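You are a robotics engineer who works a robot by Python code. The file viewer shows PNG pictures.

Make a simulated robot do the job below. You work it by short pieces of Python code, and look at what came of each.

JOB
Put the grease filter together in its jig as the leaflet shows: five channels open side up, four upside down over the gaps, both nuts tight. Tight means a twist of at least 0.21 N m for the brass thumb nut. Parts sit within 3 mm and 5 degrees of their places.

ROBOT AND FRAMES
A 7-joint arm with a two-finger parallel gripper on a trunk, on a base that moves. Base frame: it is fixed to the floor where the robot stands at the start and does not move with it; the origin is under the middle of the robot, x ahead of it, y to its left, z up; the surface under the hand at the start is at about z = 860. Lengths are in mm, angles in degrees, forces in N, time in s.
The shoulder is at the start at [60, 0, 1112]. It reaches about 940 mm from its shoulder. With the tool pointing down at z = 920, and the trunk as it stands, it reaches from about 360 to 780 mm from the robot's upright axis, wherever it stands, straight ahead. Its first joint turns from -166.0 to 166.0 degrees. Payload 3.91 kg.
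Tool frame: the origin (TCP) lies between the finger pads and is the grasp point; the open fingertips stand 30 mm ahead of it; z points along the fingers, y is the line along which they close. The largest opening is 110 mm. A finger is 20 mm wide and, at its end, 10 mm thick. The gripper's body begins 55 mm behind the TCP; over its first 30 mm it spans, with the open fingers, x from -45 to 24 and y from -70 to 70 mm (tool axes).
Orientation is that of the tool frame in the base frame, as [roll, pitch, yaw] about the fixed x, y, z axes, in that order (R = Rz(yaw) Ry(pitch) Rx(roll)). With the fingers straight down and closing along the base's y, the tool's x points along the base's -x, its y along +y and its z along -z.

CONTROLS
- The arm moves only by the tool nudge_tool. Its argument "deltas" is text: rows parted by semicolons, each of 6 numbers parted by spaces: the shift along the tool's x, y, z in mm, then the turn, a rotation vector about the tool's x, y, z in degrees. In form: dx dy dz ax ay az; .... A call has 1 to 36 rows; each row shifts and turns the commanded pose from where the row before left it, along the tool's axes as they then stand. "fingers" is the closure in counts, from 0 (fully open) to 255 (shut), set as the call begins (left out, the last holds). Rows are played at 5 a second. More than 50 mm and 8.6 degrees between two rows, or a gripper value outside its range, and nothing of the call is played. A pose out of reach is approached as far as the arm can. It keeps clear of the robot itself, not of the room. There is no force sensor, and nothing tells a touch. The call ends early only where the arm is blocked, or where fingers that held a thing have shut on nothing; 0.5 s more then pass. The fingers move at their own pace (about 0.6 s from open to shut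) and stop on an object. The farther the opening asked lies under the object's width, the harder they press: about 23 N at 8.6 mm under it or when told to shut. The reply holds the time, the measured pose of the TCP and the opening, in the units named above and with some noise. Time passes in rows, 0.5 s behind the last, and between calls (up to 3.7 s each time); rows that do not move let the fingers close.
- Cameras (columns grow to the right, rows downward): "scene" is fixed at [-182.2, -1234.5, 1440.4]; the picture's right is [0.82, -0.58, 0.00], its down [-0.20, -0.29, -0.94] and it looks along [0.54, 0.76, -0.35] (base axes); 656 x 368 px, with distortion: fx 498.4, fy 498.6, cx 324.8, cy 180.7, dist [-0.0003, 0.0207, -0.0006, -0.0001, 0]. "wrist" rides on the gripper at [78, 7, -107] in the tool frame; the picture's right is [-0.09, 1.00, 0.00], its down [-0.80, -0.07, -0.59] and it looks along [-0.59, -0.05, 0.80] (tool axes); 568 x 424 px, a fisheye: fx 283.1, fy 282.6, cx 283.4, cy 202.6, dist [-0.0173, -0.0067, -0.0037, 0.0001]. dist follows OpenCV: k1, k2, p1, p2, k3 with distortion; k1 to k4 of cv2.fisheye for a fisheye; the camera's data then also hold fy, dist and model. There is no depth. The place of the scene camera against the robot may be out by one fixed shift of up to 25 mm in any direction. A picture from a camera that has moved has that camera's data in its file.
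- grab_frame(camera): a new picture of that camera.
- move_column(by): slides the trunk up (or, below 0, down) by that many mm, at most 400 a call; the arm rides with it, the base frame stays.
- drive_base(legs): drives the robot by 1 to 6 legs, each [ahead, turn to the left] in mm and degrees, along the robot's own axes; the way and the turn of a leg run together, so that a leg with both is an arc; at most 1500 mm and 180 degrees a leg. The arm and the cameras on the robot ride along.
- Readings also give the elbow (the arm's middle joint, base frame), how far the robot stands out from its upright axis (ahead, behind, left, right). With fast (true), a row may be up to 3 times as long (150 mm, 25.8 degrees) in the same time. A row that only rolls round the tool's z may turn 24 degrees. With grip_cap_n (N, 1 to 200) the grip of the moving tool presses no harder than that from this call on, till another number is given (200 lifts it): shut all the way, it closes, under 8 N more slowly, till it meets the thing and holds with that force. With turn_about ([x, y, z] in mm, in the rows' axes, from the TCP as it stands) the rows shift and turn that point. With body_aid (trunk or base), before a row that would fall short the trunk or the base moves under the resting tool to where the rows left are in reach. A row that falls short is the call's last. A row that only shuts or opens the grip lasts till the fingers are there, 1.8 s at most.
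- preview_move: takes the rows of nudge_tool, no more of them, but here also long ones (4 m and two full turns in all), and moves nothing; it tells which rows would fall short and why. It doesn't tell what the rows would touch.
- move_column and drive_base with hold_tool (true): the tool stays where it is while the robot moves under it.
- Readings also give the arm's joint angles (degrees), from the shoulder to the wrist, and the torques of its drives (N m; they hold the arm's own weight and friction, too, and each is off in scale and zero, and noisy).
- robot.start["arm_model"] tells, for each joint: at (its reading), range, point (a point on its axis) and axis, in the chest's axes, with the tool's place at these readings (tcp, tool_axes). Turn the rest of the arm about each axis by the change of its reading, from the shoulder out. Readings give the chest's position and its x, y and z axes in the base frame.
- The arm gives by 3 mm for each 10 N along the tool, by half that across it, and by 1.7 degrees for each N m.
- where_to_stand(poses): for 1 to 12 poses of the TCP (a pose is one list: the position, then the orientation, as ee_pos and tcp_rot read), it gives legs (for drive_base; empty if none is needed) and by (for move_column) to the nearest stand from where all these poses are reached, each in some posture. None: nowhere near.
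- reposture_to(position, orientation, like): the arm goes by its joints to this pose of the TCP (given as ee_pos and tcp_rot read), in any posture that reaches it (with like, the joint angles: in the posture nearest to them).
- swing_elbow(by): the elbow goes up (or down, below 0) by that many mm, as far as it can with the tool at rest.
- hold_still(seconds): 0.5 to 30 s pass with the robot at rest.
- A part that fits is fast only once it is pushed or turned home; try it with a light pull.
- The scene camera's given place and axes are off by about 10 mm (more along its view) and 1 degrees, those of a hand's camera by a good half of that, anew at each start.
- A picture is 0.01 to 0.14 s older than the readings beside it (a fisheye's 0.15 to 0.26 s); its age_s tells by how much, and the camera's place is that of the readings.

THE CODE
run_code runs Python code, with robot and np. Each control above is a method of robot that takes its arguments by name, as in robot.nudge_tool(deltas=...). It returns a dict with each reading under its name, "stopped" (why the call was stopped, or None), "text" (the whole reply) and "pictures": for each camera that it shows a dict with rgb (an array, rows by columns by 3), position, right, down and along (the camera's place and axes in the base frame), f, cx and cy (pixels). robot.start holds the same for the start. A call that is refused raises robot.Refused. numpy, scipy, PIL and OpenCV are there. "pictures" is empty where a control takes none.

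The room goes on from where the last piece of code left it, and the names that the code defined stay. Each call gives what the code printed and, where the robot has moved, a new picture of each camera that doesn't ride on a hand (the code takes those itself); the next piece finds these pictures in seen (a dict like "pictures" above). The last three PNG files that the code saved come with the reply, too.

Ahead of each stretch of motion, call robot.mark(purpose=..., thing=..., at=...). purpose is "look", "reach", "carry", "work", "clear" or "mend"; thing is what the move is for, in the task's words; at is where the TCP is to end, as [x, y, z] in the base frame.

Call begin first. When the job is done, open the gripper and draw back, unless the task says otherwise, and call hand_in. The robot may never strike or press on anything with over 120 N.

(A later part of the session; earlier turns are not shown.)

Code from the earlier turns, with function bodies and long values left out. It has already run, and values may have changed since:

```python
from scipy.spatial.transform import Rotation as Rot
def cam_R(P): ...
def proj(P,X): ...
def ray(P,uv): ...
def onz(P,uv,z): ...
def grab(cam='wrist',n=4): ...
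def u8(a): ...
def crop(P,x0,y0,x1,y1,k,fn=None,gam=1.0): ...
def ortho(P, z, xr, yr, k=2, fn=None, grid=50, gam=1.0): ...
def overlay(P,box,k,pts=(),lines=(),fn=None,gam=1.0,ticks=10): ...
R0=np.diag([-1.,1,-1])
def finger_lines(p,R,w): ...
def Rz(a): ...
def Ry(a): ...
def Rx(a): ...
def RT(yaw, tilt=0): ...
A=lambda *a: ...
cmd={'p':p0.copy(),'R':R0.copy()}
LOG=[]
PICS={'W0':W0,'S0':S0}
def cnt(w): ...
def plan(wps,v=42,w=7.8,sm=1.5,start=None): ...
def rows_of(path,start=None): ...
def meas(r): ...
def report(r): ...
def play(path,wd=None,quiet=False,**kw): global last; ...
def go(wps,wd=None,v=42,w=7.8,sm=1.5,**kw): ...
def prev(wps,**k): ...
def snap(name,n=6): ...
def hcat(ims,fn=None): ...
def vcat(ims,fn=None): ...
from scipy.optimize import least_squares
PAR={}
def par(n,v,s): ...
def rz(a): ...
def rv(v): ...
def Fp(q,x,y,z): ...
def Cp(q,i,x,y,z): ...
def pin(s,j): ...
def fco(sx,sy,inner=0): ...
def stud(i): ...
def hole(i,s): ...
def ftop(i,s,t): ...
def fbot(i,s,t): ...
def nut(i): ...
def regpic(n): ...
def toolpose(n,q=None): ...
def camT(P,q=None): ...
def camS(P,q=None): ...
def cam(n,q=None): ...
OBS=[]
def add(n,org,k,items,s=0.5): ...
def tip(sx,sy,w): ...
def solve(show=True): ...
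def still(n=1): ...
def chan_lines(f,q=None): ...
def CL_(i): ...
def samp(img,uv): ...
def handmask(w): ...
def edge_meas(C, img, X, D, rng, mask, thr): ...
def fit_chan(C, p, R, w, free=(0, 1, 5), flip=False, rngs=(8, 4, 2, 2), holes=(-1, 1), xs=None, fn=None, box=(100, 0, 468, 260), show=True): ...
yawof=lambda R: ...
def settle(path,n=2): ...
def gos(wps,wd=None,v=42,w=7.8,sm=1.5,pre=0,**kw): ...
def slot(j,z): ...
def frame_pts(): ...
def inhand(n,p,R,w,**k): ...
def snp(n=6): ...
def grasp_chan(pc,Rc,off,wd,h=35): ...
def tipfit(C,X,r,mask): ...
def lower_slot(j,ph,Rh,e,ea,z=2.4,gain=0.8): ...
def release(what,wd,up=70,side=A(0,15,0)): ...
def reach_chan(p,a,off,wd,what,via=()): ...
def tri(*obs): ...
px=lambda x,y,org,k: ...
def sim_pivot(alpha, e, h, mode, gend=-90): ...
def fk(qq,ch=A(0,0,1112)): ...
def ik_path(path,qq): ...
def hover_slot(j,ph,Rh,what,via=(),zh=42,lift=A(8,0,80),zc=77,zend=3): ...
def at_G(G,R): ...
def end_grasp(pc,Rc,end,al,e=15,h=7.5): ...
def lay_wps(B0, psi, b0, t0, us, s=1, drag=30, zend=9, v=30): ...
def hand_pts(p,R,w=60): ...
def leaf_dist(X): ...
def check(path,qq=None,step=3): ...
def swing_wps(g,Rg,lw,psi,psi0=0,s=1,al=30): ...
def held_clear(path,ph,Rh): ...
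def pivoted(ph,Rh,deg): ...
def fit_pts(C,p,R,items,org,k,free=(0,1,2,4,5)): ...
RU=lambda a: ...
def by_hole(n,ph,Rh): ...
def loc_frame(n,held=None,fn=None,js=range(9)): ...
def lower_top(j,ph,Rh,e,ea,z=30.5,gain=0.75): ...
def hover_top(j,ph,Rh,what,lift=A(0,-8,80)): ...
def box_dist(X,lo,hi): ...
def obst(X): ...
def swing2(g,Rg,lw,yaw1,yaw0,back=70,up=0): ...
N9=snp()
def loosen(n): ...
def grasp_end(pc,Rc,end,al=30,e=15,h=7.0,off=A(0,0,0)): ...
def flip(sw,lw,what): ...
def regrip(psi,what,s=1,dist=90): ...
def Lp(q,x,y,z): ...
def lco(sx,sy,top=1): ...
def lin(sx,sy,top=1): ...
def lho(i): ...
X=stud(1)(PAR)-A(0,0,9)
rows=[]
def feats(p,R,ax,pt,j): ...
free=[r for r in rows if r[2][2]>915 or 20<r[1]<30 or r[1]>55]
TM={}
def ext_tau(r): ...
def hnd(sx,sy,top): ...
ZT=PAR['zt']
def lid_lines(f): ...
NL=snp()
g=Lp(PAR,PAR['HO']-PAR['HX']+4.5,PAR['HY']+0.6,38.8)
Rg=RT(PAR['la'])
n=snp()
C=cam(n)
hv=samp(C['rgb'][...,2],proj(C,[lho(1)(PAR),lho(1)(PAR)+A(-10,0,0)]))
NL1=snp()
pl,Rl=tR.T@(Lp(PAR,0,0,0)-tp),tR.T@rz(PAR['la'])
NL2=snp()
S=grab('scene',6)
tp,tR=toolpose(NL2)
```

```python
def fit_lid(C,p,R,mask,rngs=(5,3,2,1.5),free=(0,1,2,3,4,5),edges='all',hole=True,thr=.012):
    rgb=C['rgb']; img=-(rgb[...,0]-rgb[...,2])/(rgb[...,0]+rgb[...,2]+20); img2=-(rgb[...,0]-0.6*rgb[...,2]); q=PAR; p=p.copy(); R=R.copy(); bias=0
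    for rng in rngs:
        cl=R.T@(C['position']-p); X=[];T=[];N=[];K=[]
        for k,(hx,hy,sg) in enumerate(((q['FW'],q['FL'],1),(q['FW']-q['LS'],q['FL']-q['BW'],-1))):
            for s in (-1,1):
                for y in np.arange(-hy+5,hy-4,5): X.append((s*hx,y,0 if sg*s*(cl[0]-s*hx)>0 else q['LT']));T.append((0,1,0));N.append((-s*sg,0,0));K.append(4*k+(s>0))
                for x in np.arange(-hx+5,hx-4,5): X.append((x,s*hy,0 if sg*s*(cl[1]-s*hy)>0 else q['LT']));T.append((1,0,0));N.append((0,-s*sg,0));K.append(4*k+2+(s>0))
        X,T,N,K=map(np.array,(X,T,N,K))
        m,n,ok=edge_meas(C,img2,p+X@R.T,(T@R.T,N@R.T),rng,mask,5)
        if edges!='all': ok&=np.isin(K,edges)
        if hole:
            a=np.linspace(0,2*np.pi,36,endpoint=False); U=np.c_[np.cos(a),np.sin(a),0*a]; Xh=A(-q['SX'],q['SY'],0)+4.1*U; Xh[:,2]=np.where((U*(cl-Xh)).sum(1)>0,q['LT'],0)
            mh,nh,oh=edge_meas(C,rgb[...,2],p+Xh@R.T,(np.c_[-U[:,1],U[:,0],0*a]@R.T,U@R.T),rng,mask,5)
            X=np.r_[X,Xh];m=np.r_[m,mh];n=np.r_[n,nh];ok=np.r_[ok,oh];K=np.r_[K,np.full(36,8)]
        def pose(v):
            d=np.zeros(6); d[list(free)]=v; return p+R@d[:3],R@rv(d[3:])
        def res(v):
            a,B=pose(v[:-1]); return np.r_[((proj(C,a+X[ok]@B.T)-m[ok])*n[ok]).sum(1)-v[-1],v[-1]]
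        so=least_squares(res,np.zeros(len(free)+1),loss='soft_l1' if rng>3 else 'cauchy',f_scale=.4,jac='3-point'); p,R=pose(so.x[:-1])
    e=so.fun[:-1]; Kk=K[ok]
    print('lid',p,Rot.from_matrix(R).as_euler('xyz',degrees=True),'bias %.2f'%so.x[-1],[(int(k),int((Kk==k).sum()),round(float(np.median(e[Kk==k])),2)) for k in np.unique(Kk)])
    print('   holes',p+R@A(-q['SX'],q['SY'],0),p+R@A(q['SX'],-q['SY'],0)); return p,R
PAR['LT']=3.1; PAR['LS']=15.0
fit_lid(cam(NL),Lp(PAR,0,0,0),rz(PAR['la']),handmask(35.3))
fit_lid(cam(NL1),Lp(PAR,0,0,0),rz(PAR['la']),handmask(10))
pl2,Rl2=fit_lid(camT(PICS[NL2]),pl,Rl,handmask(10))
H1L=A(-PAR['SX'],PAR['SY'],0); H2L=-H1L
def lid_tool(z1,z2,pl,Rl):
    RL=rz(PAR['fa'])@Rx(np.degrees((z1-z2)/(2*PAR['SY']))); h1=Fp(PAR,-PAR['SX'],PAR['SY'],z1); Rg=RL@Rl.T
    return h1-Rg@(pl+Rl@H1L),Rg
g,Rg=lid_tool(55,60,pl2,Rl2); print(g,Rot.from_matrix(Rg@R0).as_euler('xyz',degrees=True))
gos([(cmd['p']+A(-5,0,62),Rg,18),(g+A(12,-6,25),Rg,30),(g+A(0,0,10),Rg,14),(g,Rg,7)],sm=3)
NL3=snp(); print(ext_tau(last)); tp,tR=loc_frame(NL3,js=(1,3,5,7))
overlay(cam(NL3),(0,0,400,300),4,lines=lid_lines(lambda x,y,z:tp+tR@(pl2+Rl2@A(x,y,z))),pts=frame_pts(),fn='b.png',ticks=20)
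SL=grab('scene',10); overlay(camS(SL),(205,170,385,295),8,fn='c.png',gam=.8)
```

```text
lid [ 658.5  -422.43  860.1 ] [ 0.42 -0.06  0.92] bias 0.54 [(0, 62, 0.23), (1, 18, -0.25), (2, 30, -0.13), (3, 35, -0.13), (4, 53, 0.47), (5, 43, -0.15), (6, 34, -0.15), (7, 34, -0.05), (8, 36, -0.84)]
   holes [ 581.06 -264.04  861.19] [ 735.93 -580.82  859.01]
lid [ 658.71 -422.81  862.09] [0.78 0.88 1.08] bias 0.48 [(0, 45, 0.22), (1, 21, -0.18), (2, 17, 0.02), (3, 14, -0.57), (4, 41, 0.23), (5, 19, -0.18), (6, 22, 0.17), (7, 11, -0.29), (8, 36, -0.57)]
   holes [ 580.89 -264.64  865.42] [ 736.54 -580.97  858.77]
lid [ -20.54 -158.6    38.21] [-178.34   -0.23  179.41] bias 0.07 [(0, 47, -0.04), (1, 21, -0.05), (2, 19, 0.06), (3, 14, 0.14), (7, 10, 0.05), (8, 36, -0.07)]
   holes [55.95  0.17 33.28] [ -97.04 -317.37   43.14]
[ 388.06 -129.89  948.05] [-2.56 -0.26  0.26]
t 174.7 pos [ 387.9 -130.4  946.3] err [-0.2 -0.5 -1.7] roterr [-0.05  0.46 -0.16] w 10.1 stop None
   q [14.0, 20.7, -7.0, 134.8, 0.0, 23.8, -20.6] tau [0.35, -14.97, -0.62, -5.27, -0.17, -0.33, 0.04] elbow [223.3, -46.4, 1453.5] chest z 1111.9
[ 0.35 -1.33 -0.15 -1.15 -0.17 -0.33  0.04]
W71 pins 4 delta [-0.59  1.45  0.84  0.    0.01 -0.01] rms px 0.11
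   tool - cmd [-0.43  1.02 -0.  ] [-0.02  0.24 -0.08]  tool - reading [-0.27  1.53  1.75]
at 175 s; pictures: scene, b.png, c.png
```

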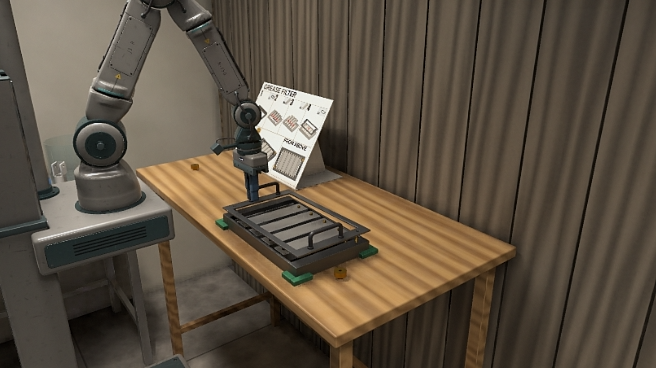

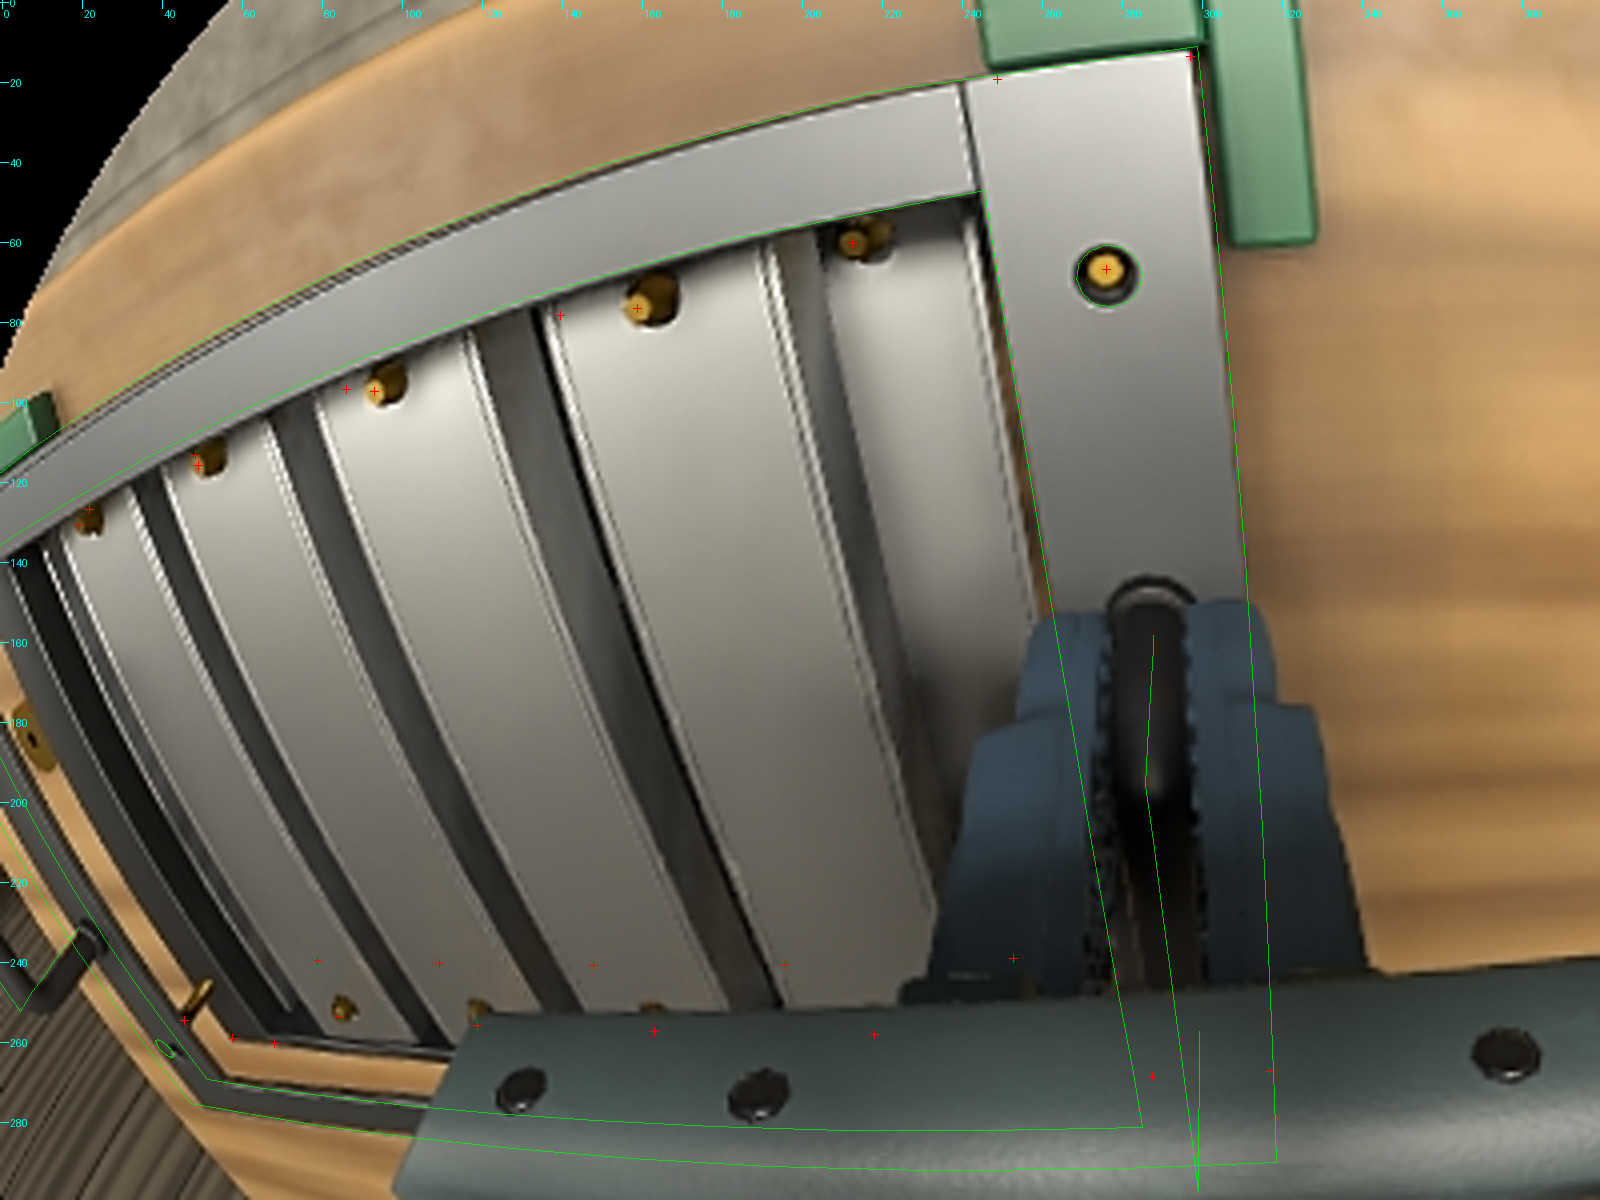

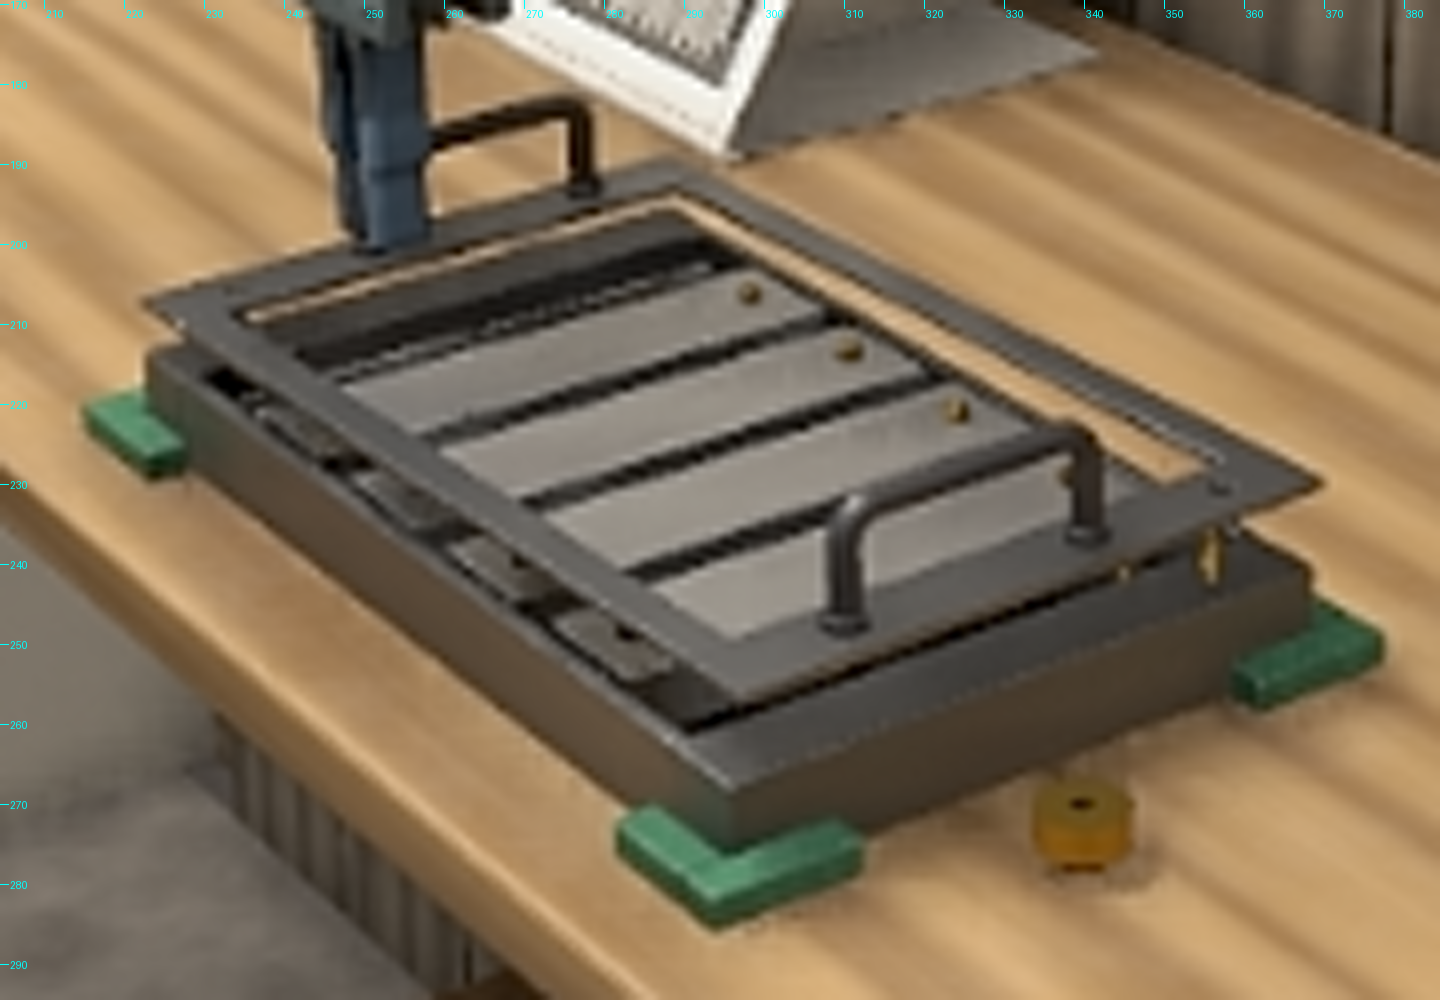

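```python
hcat([overlay(cam(NL3),(0,215,90,290),10,pts=frame_pts(),gam=.7),overlay(camT(PICS[NL2]),(0,215,90,290),10,gam=.7)],'a.png')
overlay(cam(NL3),(0,40,180,145),10,pts=frame_pts(),gam=.9,fn='b.png')
overlay(camS(SL),(280,212,380,275),16,pts=frame_pts(),fn='c.png',gam=.8)
```

```text
at 175 s; pictures: a.png, b.png, c.png
```

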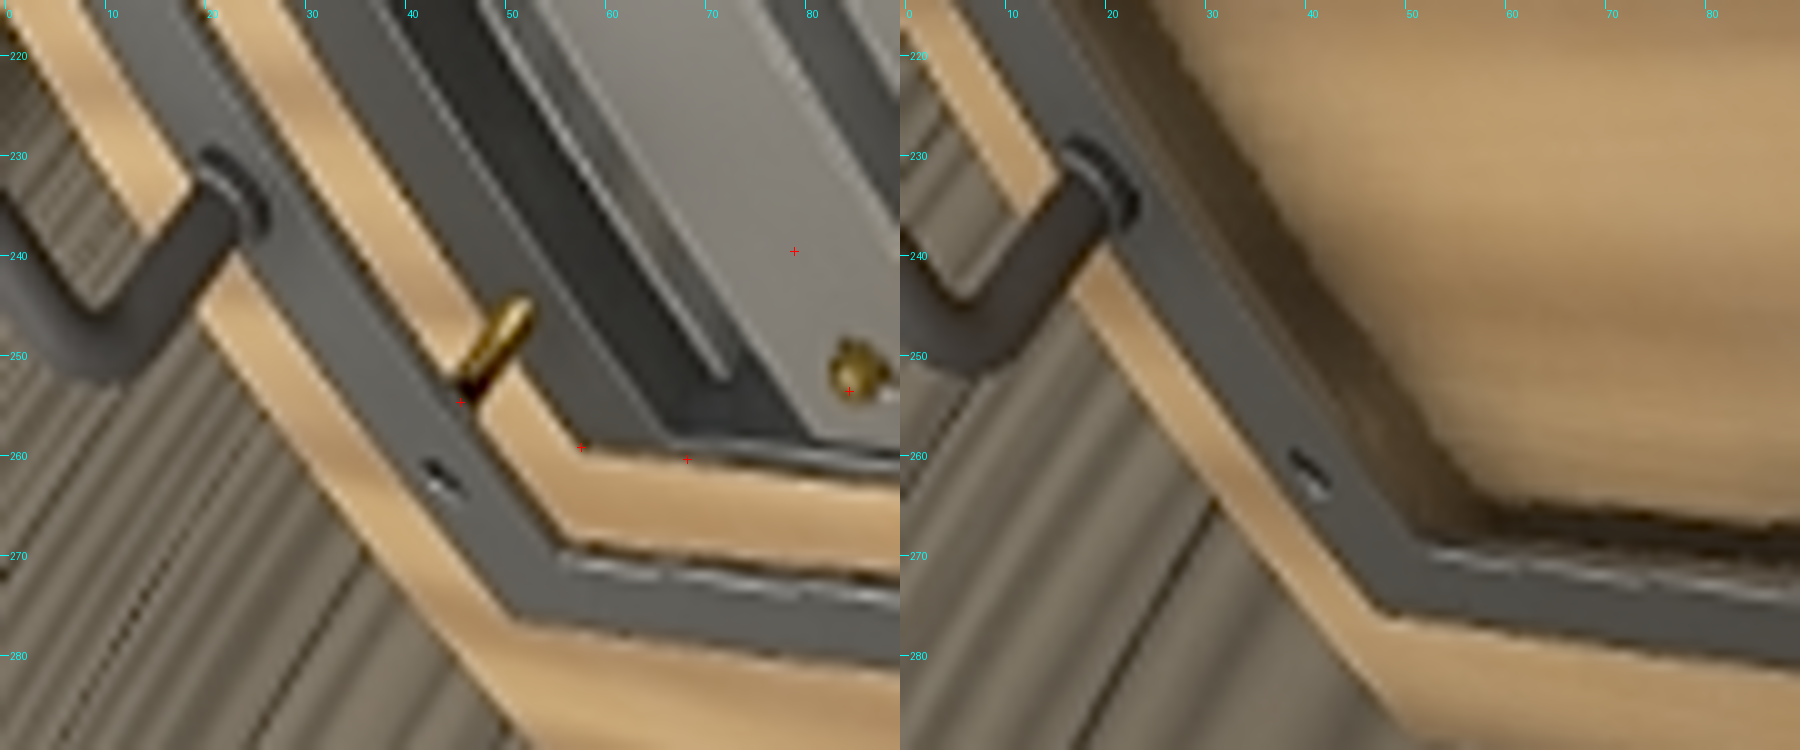

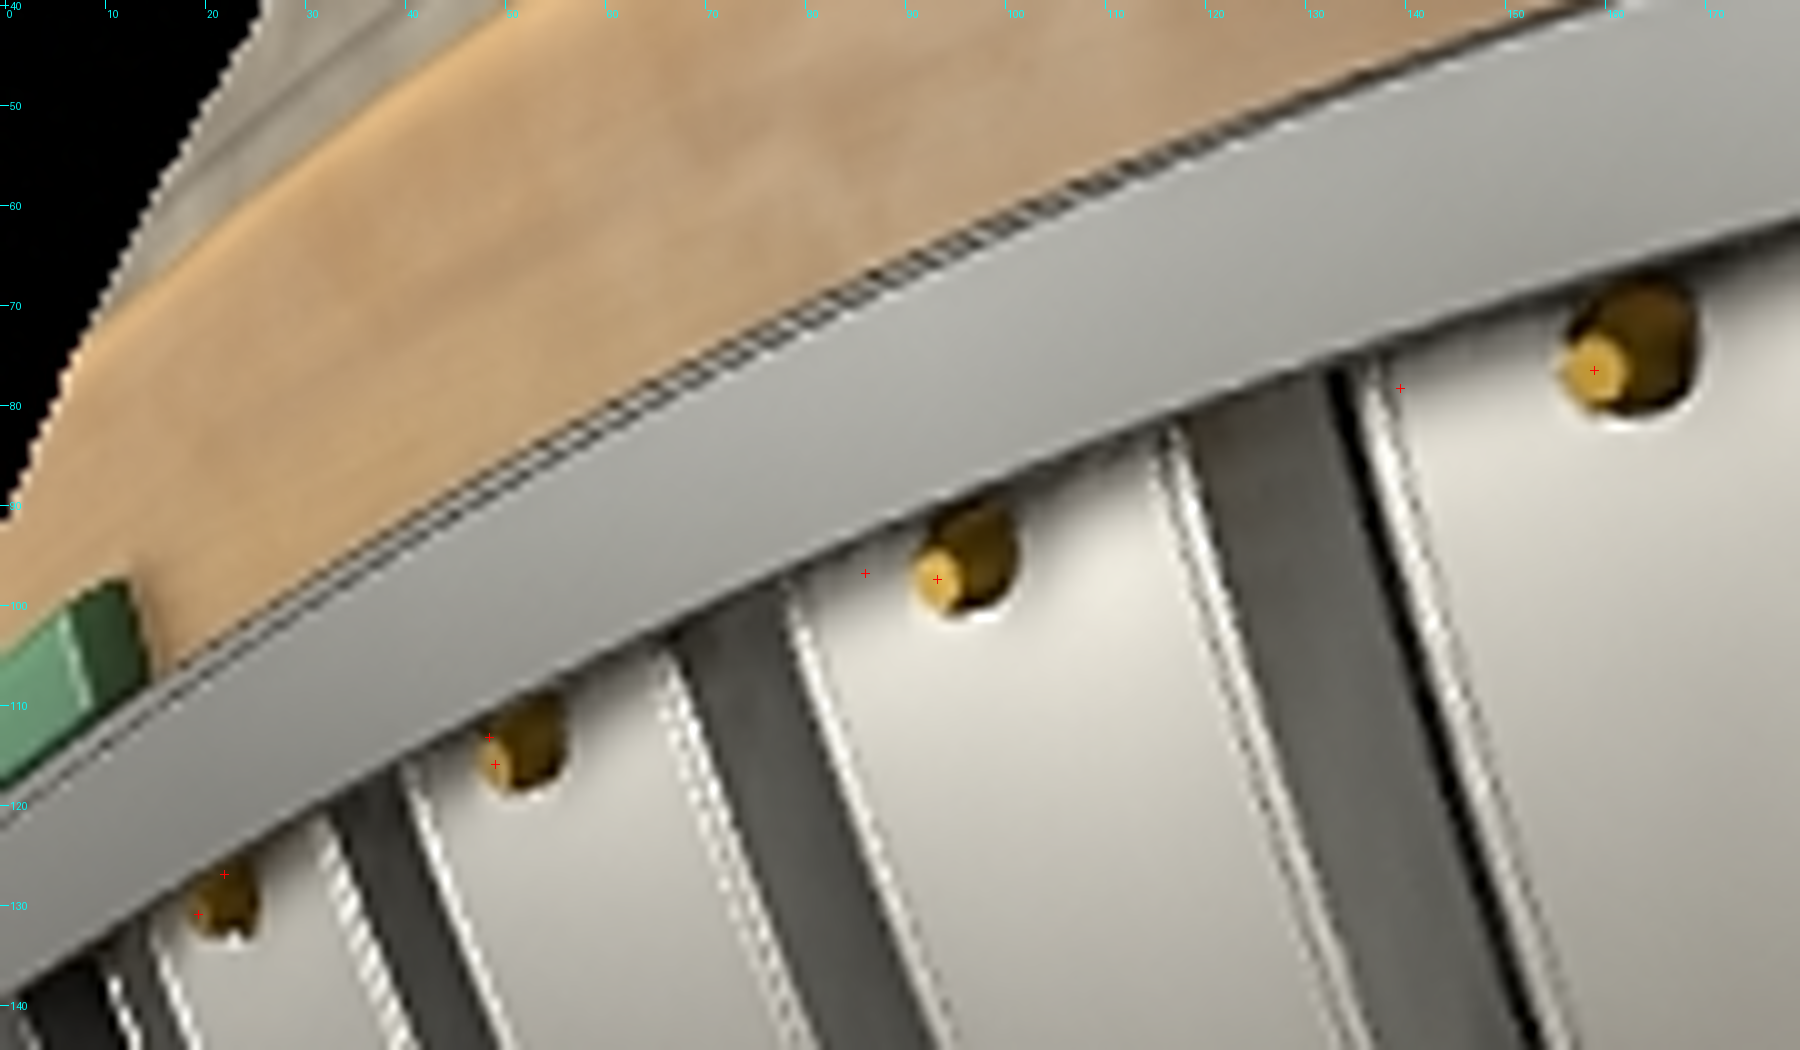

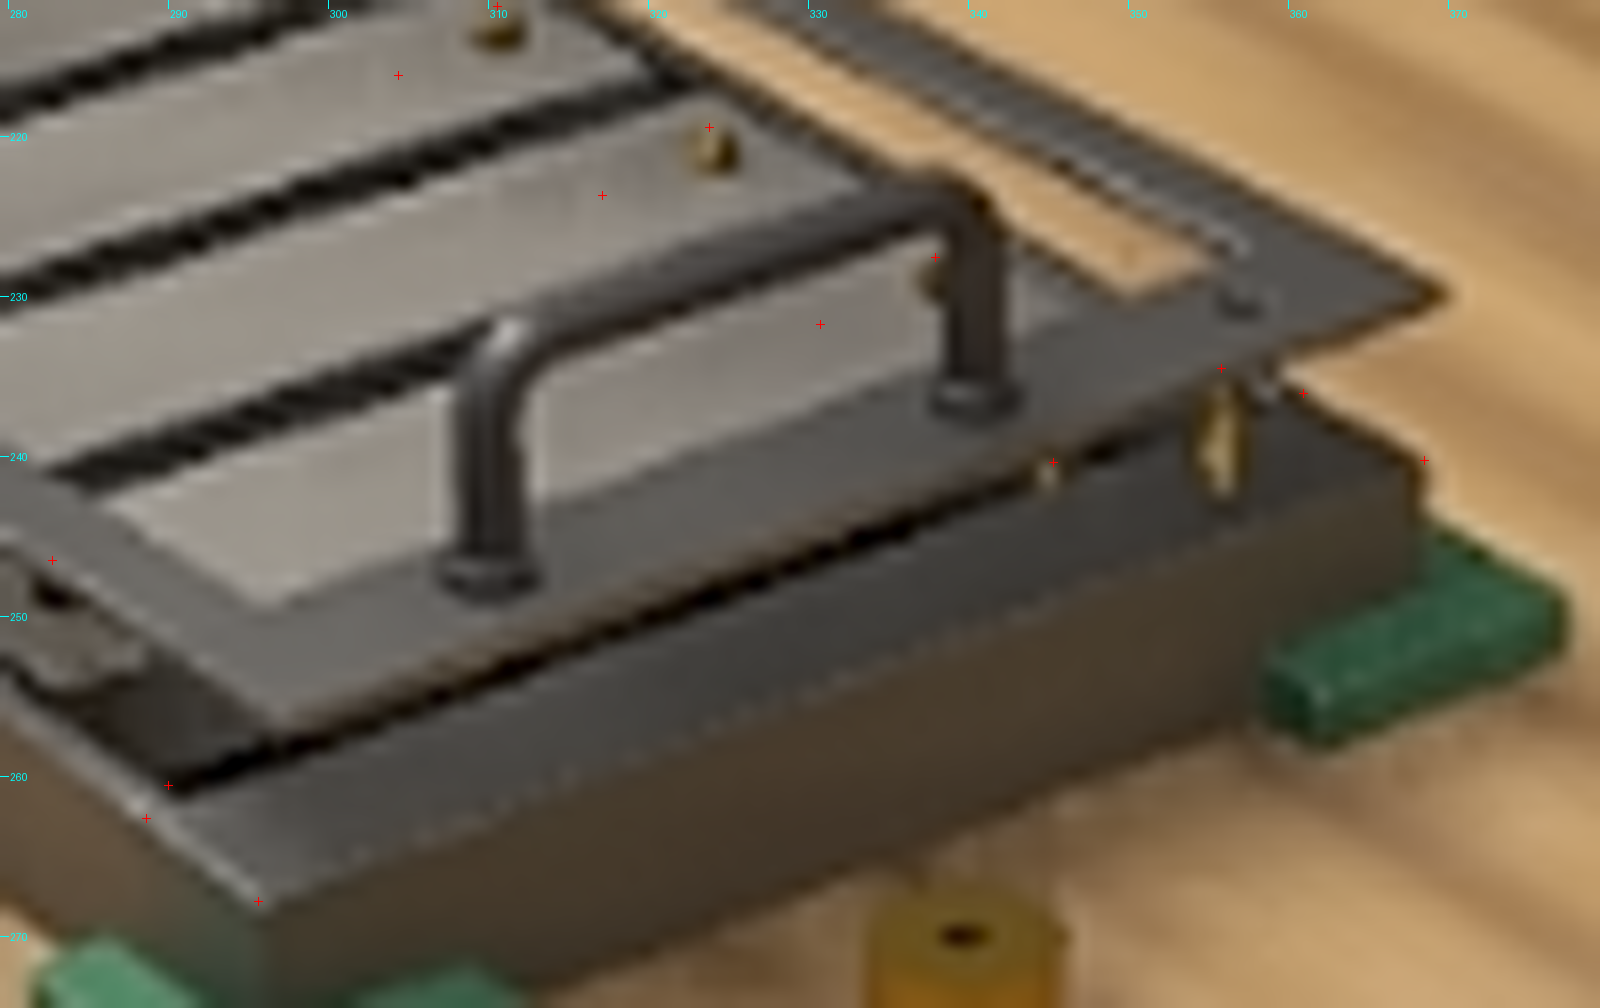

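```python
def joint_fit(p,R,sets):
    def pose(v): return p+v[:3],rv(v[3:])@R
    def res(v):
        a,B=pose(v); return np.concatenate([((proj(C,a+np.array([i[0] for i in it],float)@B.T)-np.array([px(*i[1],org,k) for i in it]))/s).ravel() for C,org,k,s,it in sets])
    so=least_squares(res,np.zeros(6),loss='soft_l1',f_scale=1.5); print(np.round(so.fun,1)); return pose(so.x)
def lid_err(p,R):
    f=lambda X:rz(-PAR['fa'])@(p+R@X-Fp(PAR,X[0],X[1],0)); print('hole 1',f(H1L),'hole 2',f(H2L),'angles',Rot.from_matrix(rz(-PAR['fa'])@R).as_euler('xyz',degrees=True)); return f(H1L),f(H2L)
q=PAR; FW,FL,LT,iw,il=q['FW'],q['FL'],q['LT'],q['FW']-q['LS'],q['FL']-q['BW']; SX,SY=q['SX'],q['SY']
C=cam(NL3); CS=camS(SL)
pL,RL=joint_fit(tp+tR@pl2,tR@Rl2,[(C,(0,0),4,.3,[((-SX,SY,LT),(1106,276)),((-FW,FL,LT),(1196,48)),((-iw,il,LT),(981,191))]),
 (C,(0,215),10,.4,[((SX,-SY,LT),(437,481)),((FW,-FL,LT),(513,623)),((iw,-il,0),(570,540))]),
 (CS,(280,212),16,.35,[((SX,-SY,LT),(1240,303)),((FW,-FL,LT),(1457,285)),((-iw,-il,LT),(265,613)),((-FW,-FL,LT),(290,724))]),
 (CS,(205,170),8,.5,[((-FW,FL,LT),(136,299)),((FW,FL,LT),(668,159))])])
lid_err(pL,RL)
# the two long edges as seen from straight above them
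for uv,z in (((0,832),58+LT),((300,610),57+LT),((600,418),57+LT),((300,592),31.3),((600,402),31.3)): print(rz(-q['fa'])@(onz(C,px(*uv,(0,40),10),ZT+z)-Fp(q,0,0,0)))
```

```text
[-0.6 -1.7 -7.5  1.3  1.8  0.8  3.6 -0.5  0.7 -1.1 -0.4 -0.  -1.  -1.2
 -3.1 -2.2 -1.1 -0.6 -1.4 -0.3  0.2 -2.7 -1.8 -5.3]
hole 1 [-0.14  0.24 51.05] hole 2 [ 4.17  2.33 55.98] angles [-0.51 -0.79  0.79]
[-99.61 -79.87  61.1 ]
[-100.99  -18.53   60.1 ]
[-102.24   23.26   60.1 ]
[-102.97  -58.13   31.3 ]
[-104.17   -7.93   31.3 ]
at 175 s; pictures: none, as the robot has not moved
```

```python
def about(h,Q,d): return h+d+Q@(cmd['p']-h),Q@cmd['R']
h1=pL+RL@H1L
g,Rg=about(h1,rz(-0.82),A(0.1,-0.2,-4.2))
gos([(g,Rg,2.2)],sm=1)
NL4=snp(); print(ext_tau(last)); tp,tR=loc_frame(NL4,js=(1,3,5,7)); SL=grab('scene',10)
def lid_views(n):
    hcat([overlay(cam(n),(0,215,90,290),10,pts=frame_pts(),gam=.7),overlay(cam(n),(230,5,320,80),10,pts=frame_pts(),gam=.9)],'a.png')
    overlay(cam(n),(0,40,180,145),10,pts=frame_pts(),gam=.9,fn='b.png')
    overlay(camS(SL),(280,212,380,275),16,pts=frame_pts(),fn='c.png',gam=.8)
lid_views(NL4)
```

```text
t 175.7 pos [ 388.1 -130.5  942.5] err [-0.1  0.4 -1.3] roterr [-0.14 -0.04  0.26] w 10.1 stop None
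   q [14.1, 21.2, -6.9, 135.1, 0.3, 22.6, -20.4] tau [-0.01, -15.51, -0.73, -4.76, -0.2, -0.26, 0.01] elbow [224.1, -46.6, 1449.5] chest z 1111.9
[-0.01 -1.78 -0.25 -0.72 -0.2  -0.25  0.01]
W72 pins 3 delta [-0.48  1.53  0.    0.   -0.    0.04] rms px 0.07
   tool - cmd [-0.54  1.5  -0.6 ] [-0.09 -0.06  0.21]  tool - reading [-0.47  1.1   0.75]
at 176 s; pictures: scene, a.png, b.png, c.png
```

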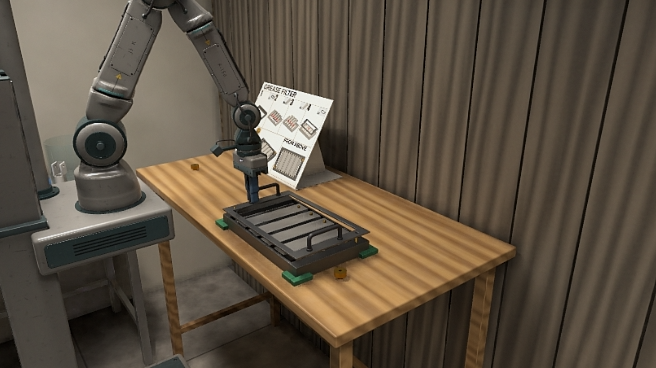

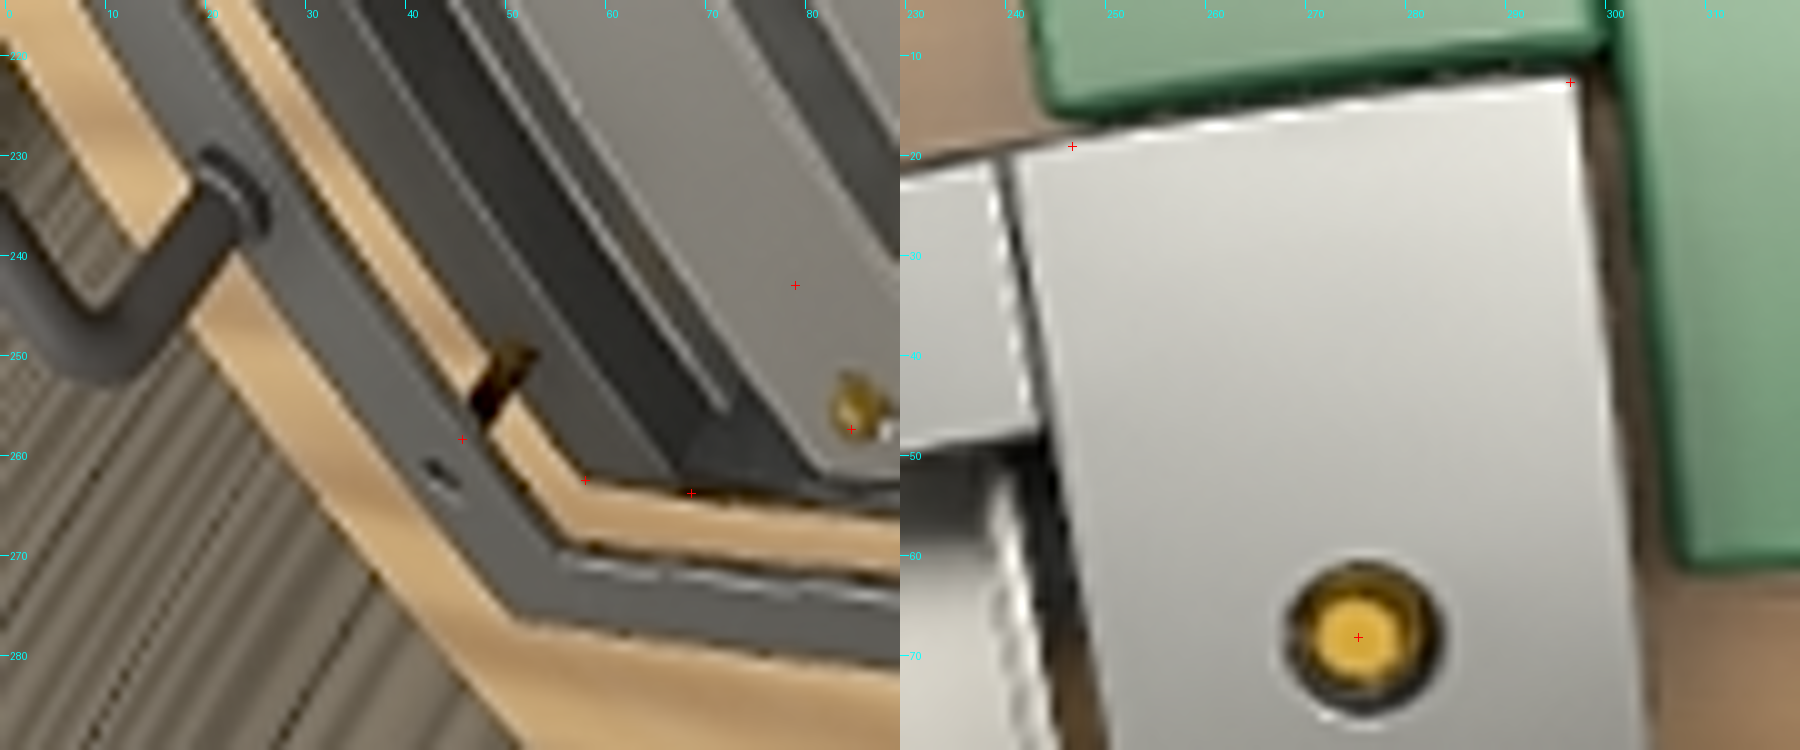

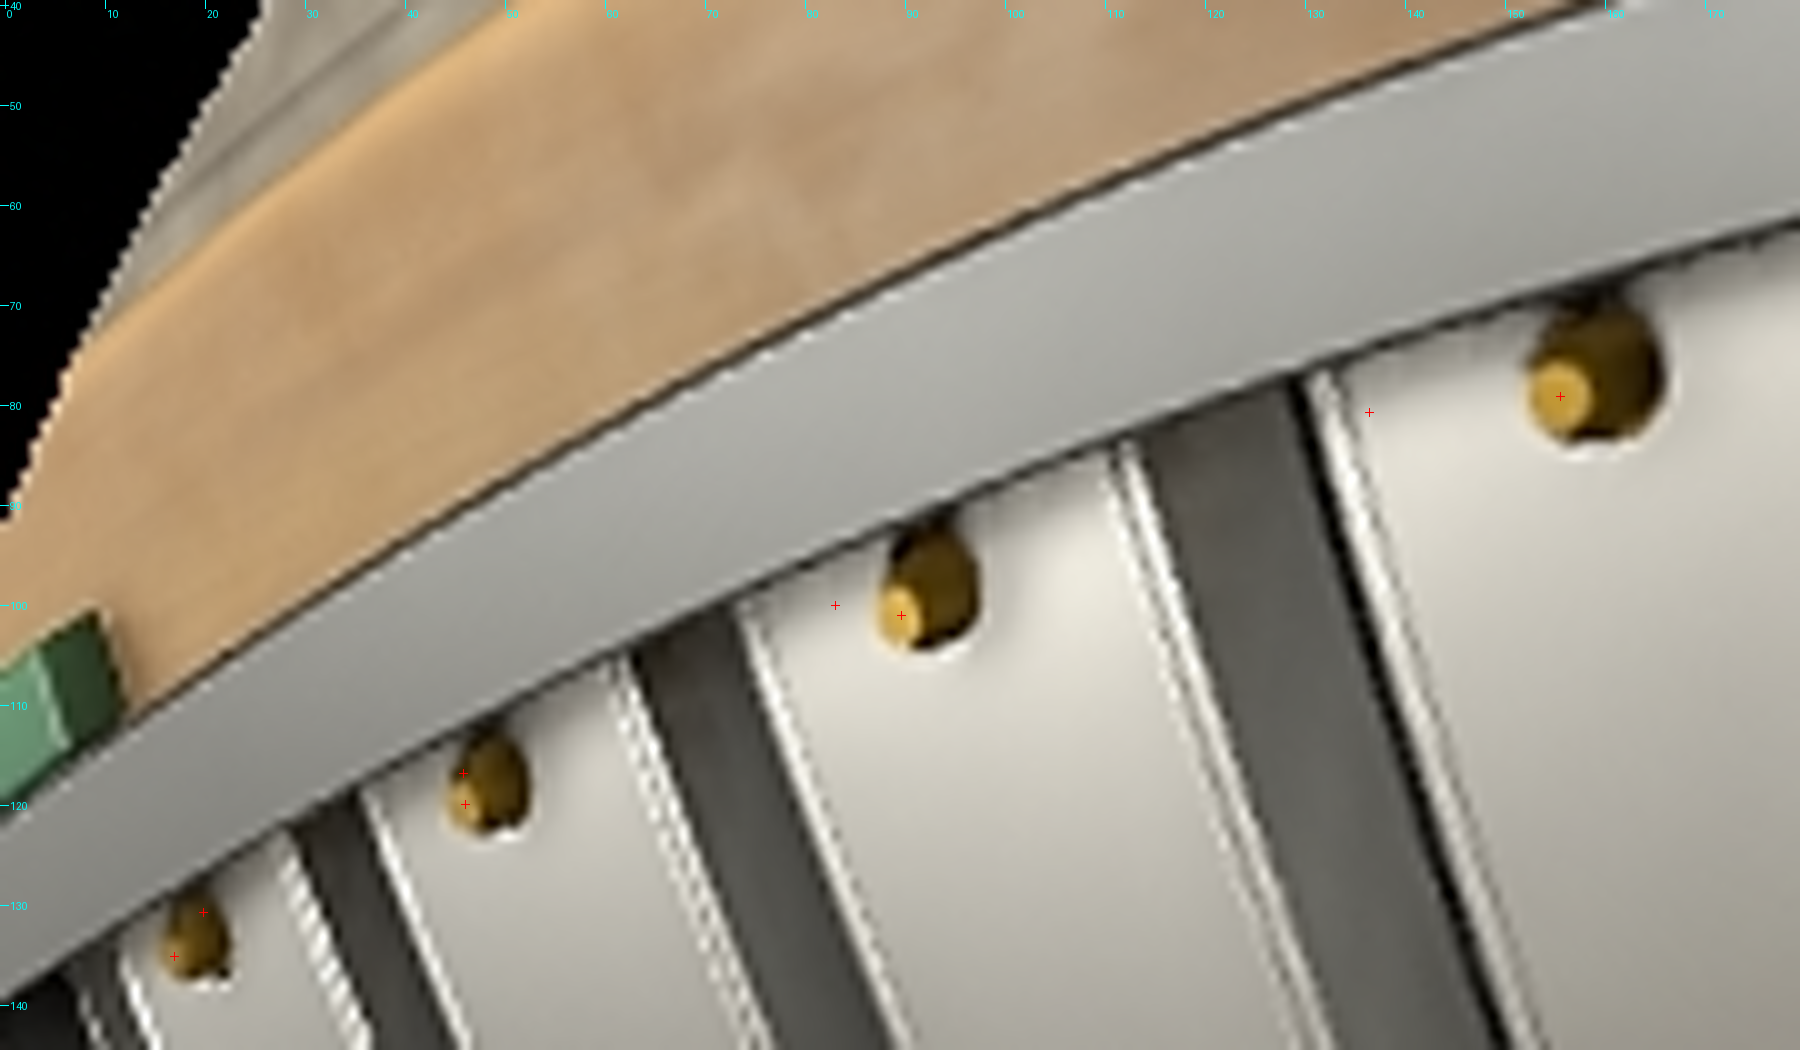

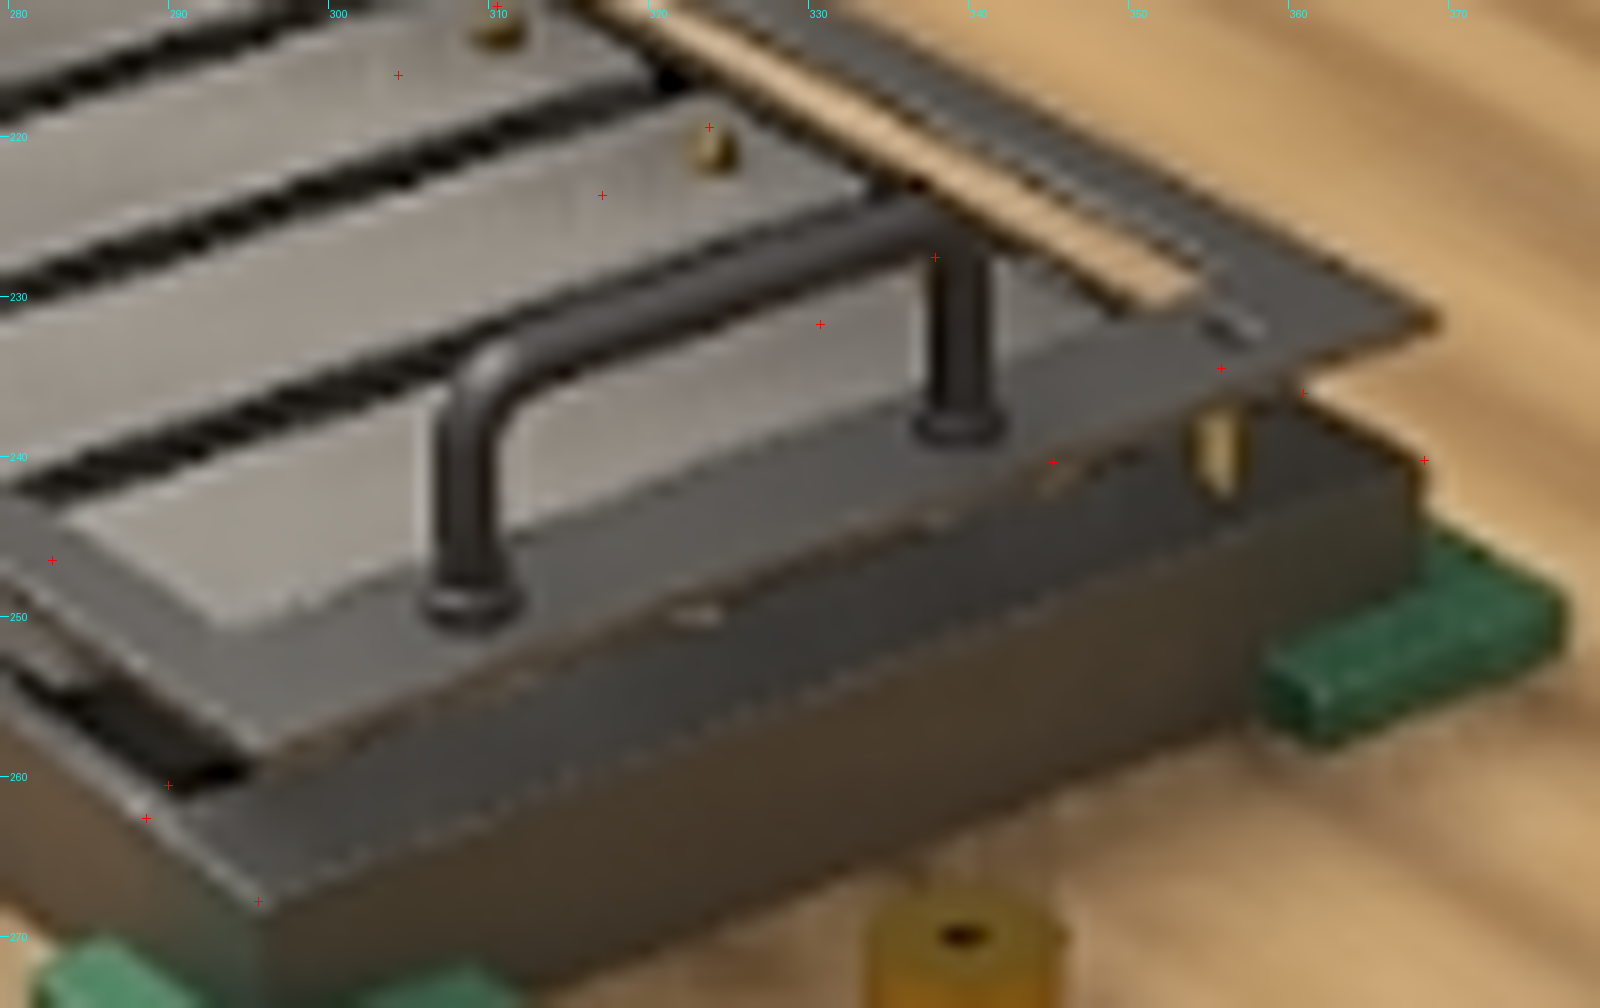

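```python
g,Rg=about(h1+A(0,0,-4.2),rz(-0.13),A(0.0,-0.1,-7.5))
gos([(g,Rg,2.5)],sm=1)
NL5=snp(); print(ext_tau(last)); tp,tR=loc_frame(NL5,js=(1,3,5,7)); SL=grab('scene',10); lid_views(NL5)
```

```text
t 177.2 pos [ 387.9 -129.2  935.1] err [-0.3  1.9 -1.2] roterr [-0.14 -0.04  0.39] w 10.1 stop None
   q [14.4, 22.4, -6.6, 135.2, 0.4, 21.4, -20.4] tau [-0.16, -15.78, -1.19, -4.94, -0.24, -0.25, 0.05] elbow [232.5, -50.4, 1449.2] chest z 1111.9
[-0.16 -1.79 -0.69 -1.05 -0.24 -0.24  0.05]
W73 pins 3 delta [-0.2   0.86  0.13 -0.01 -0.    0.05] rms px 0.06
   tool - cmd [-0.44  1.52 -0.18] [-0.08 -0.05  0.29]  tool - reading [-0.17 -0.4   1.07]
at 177 s; pictures: scene, a.png, b.png, c.png
```

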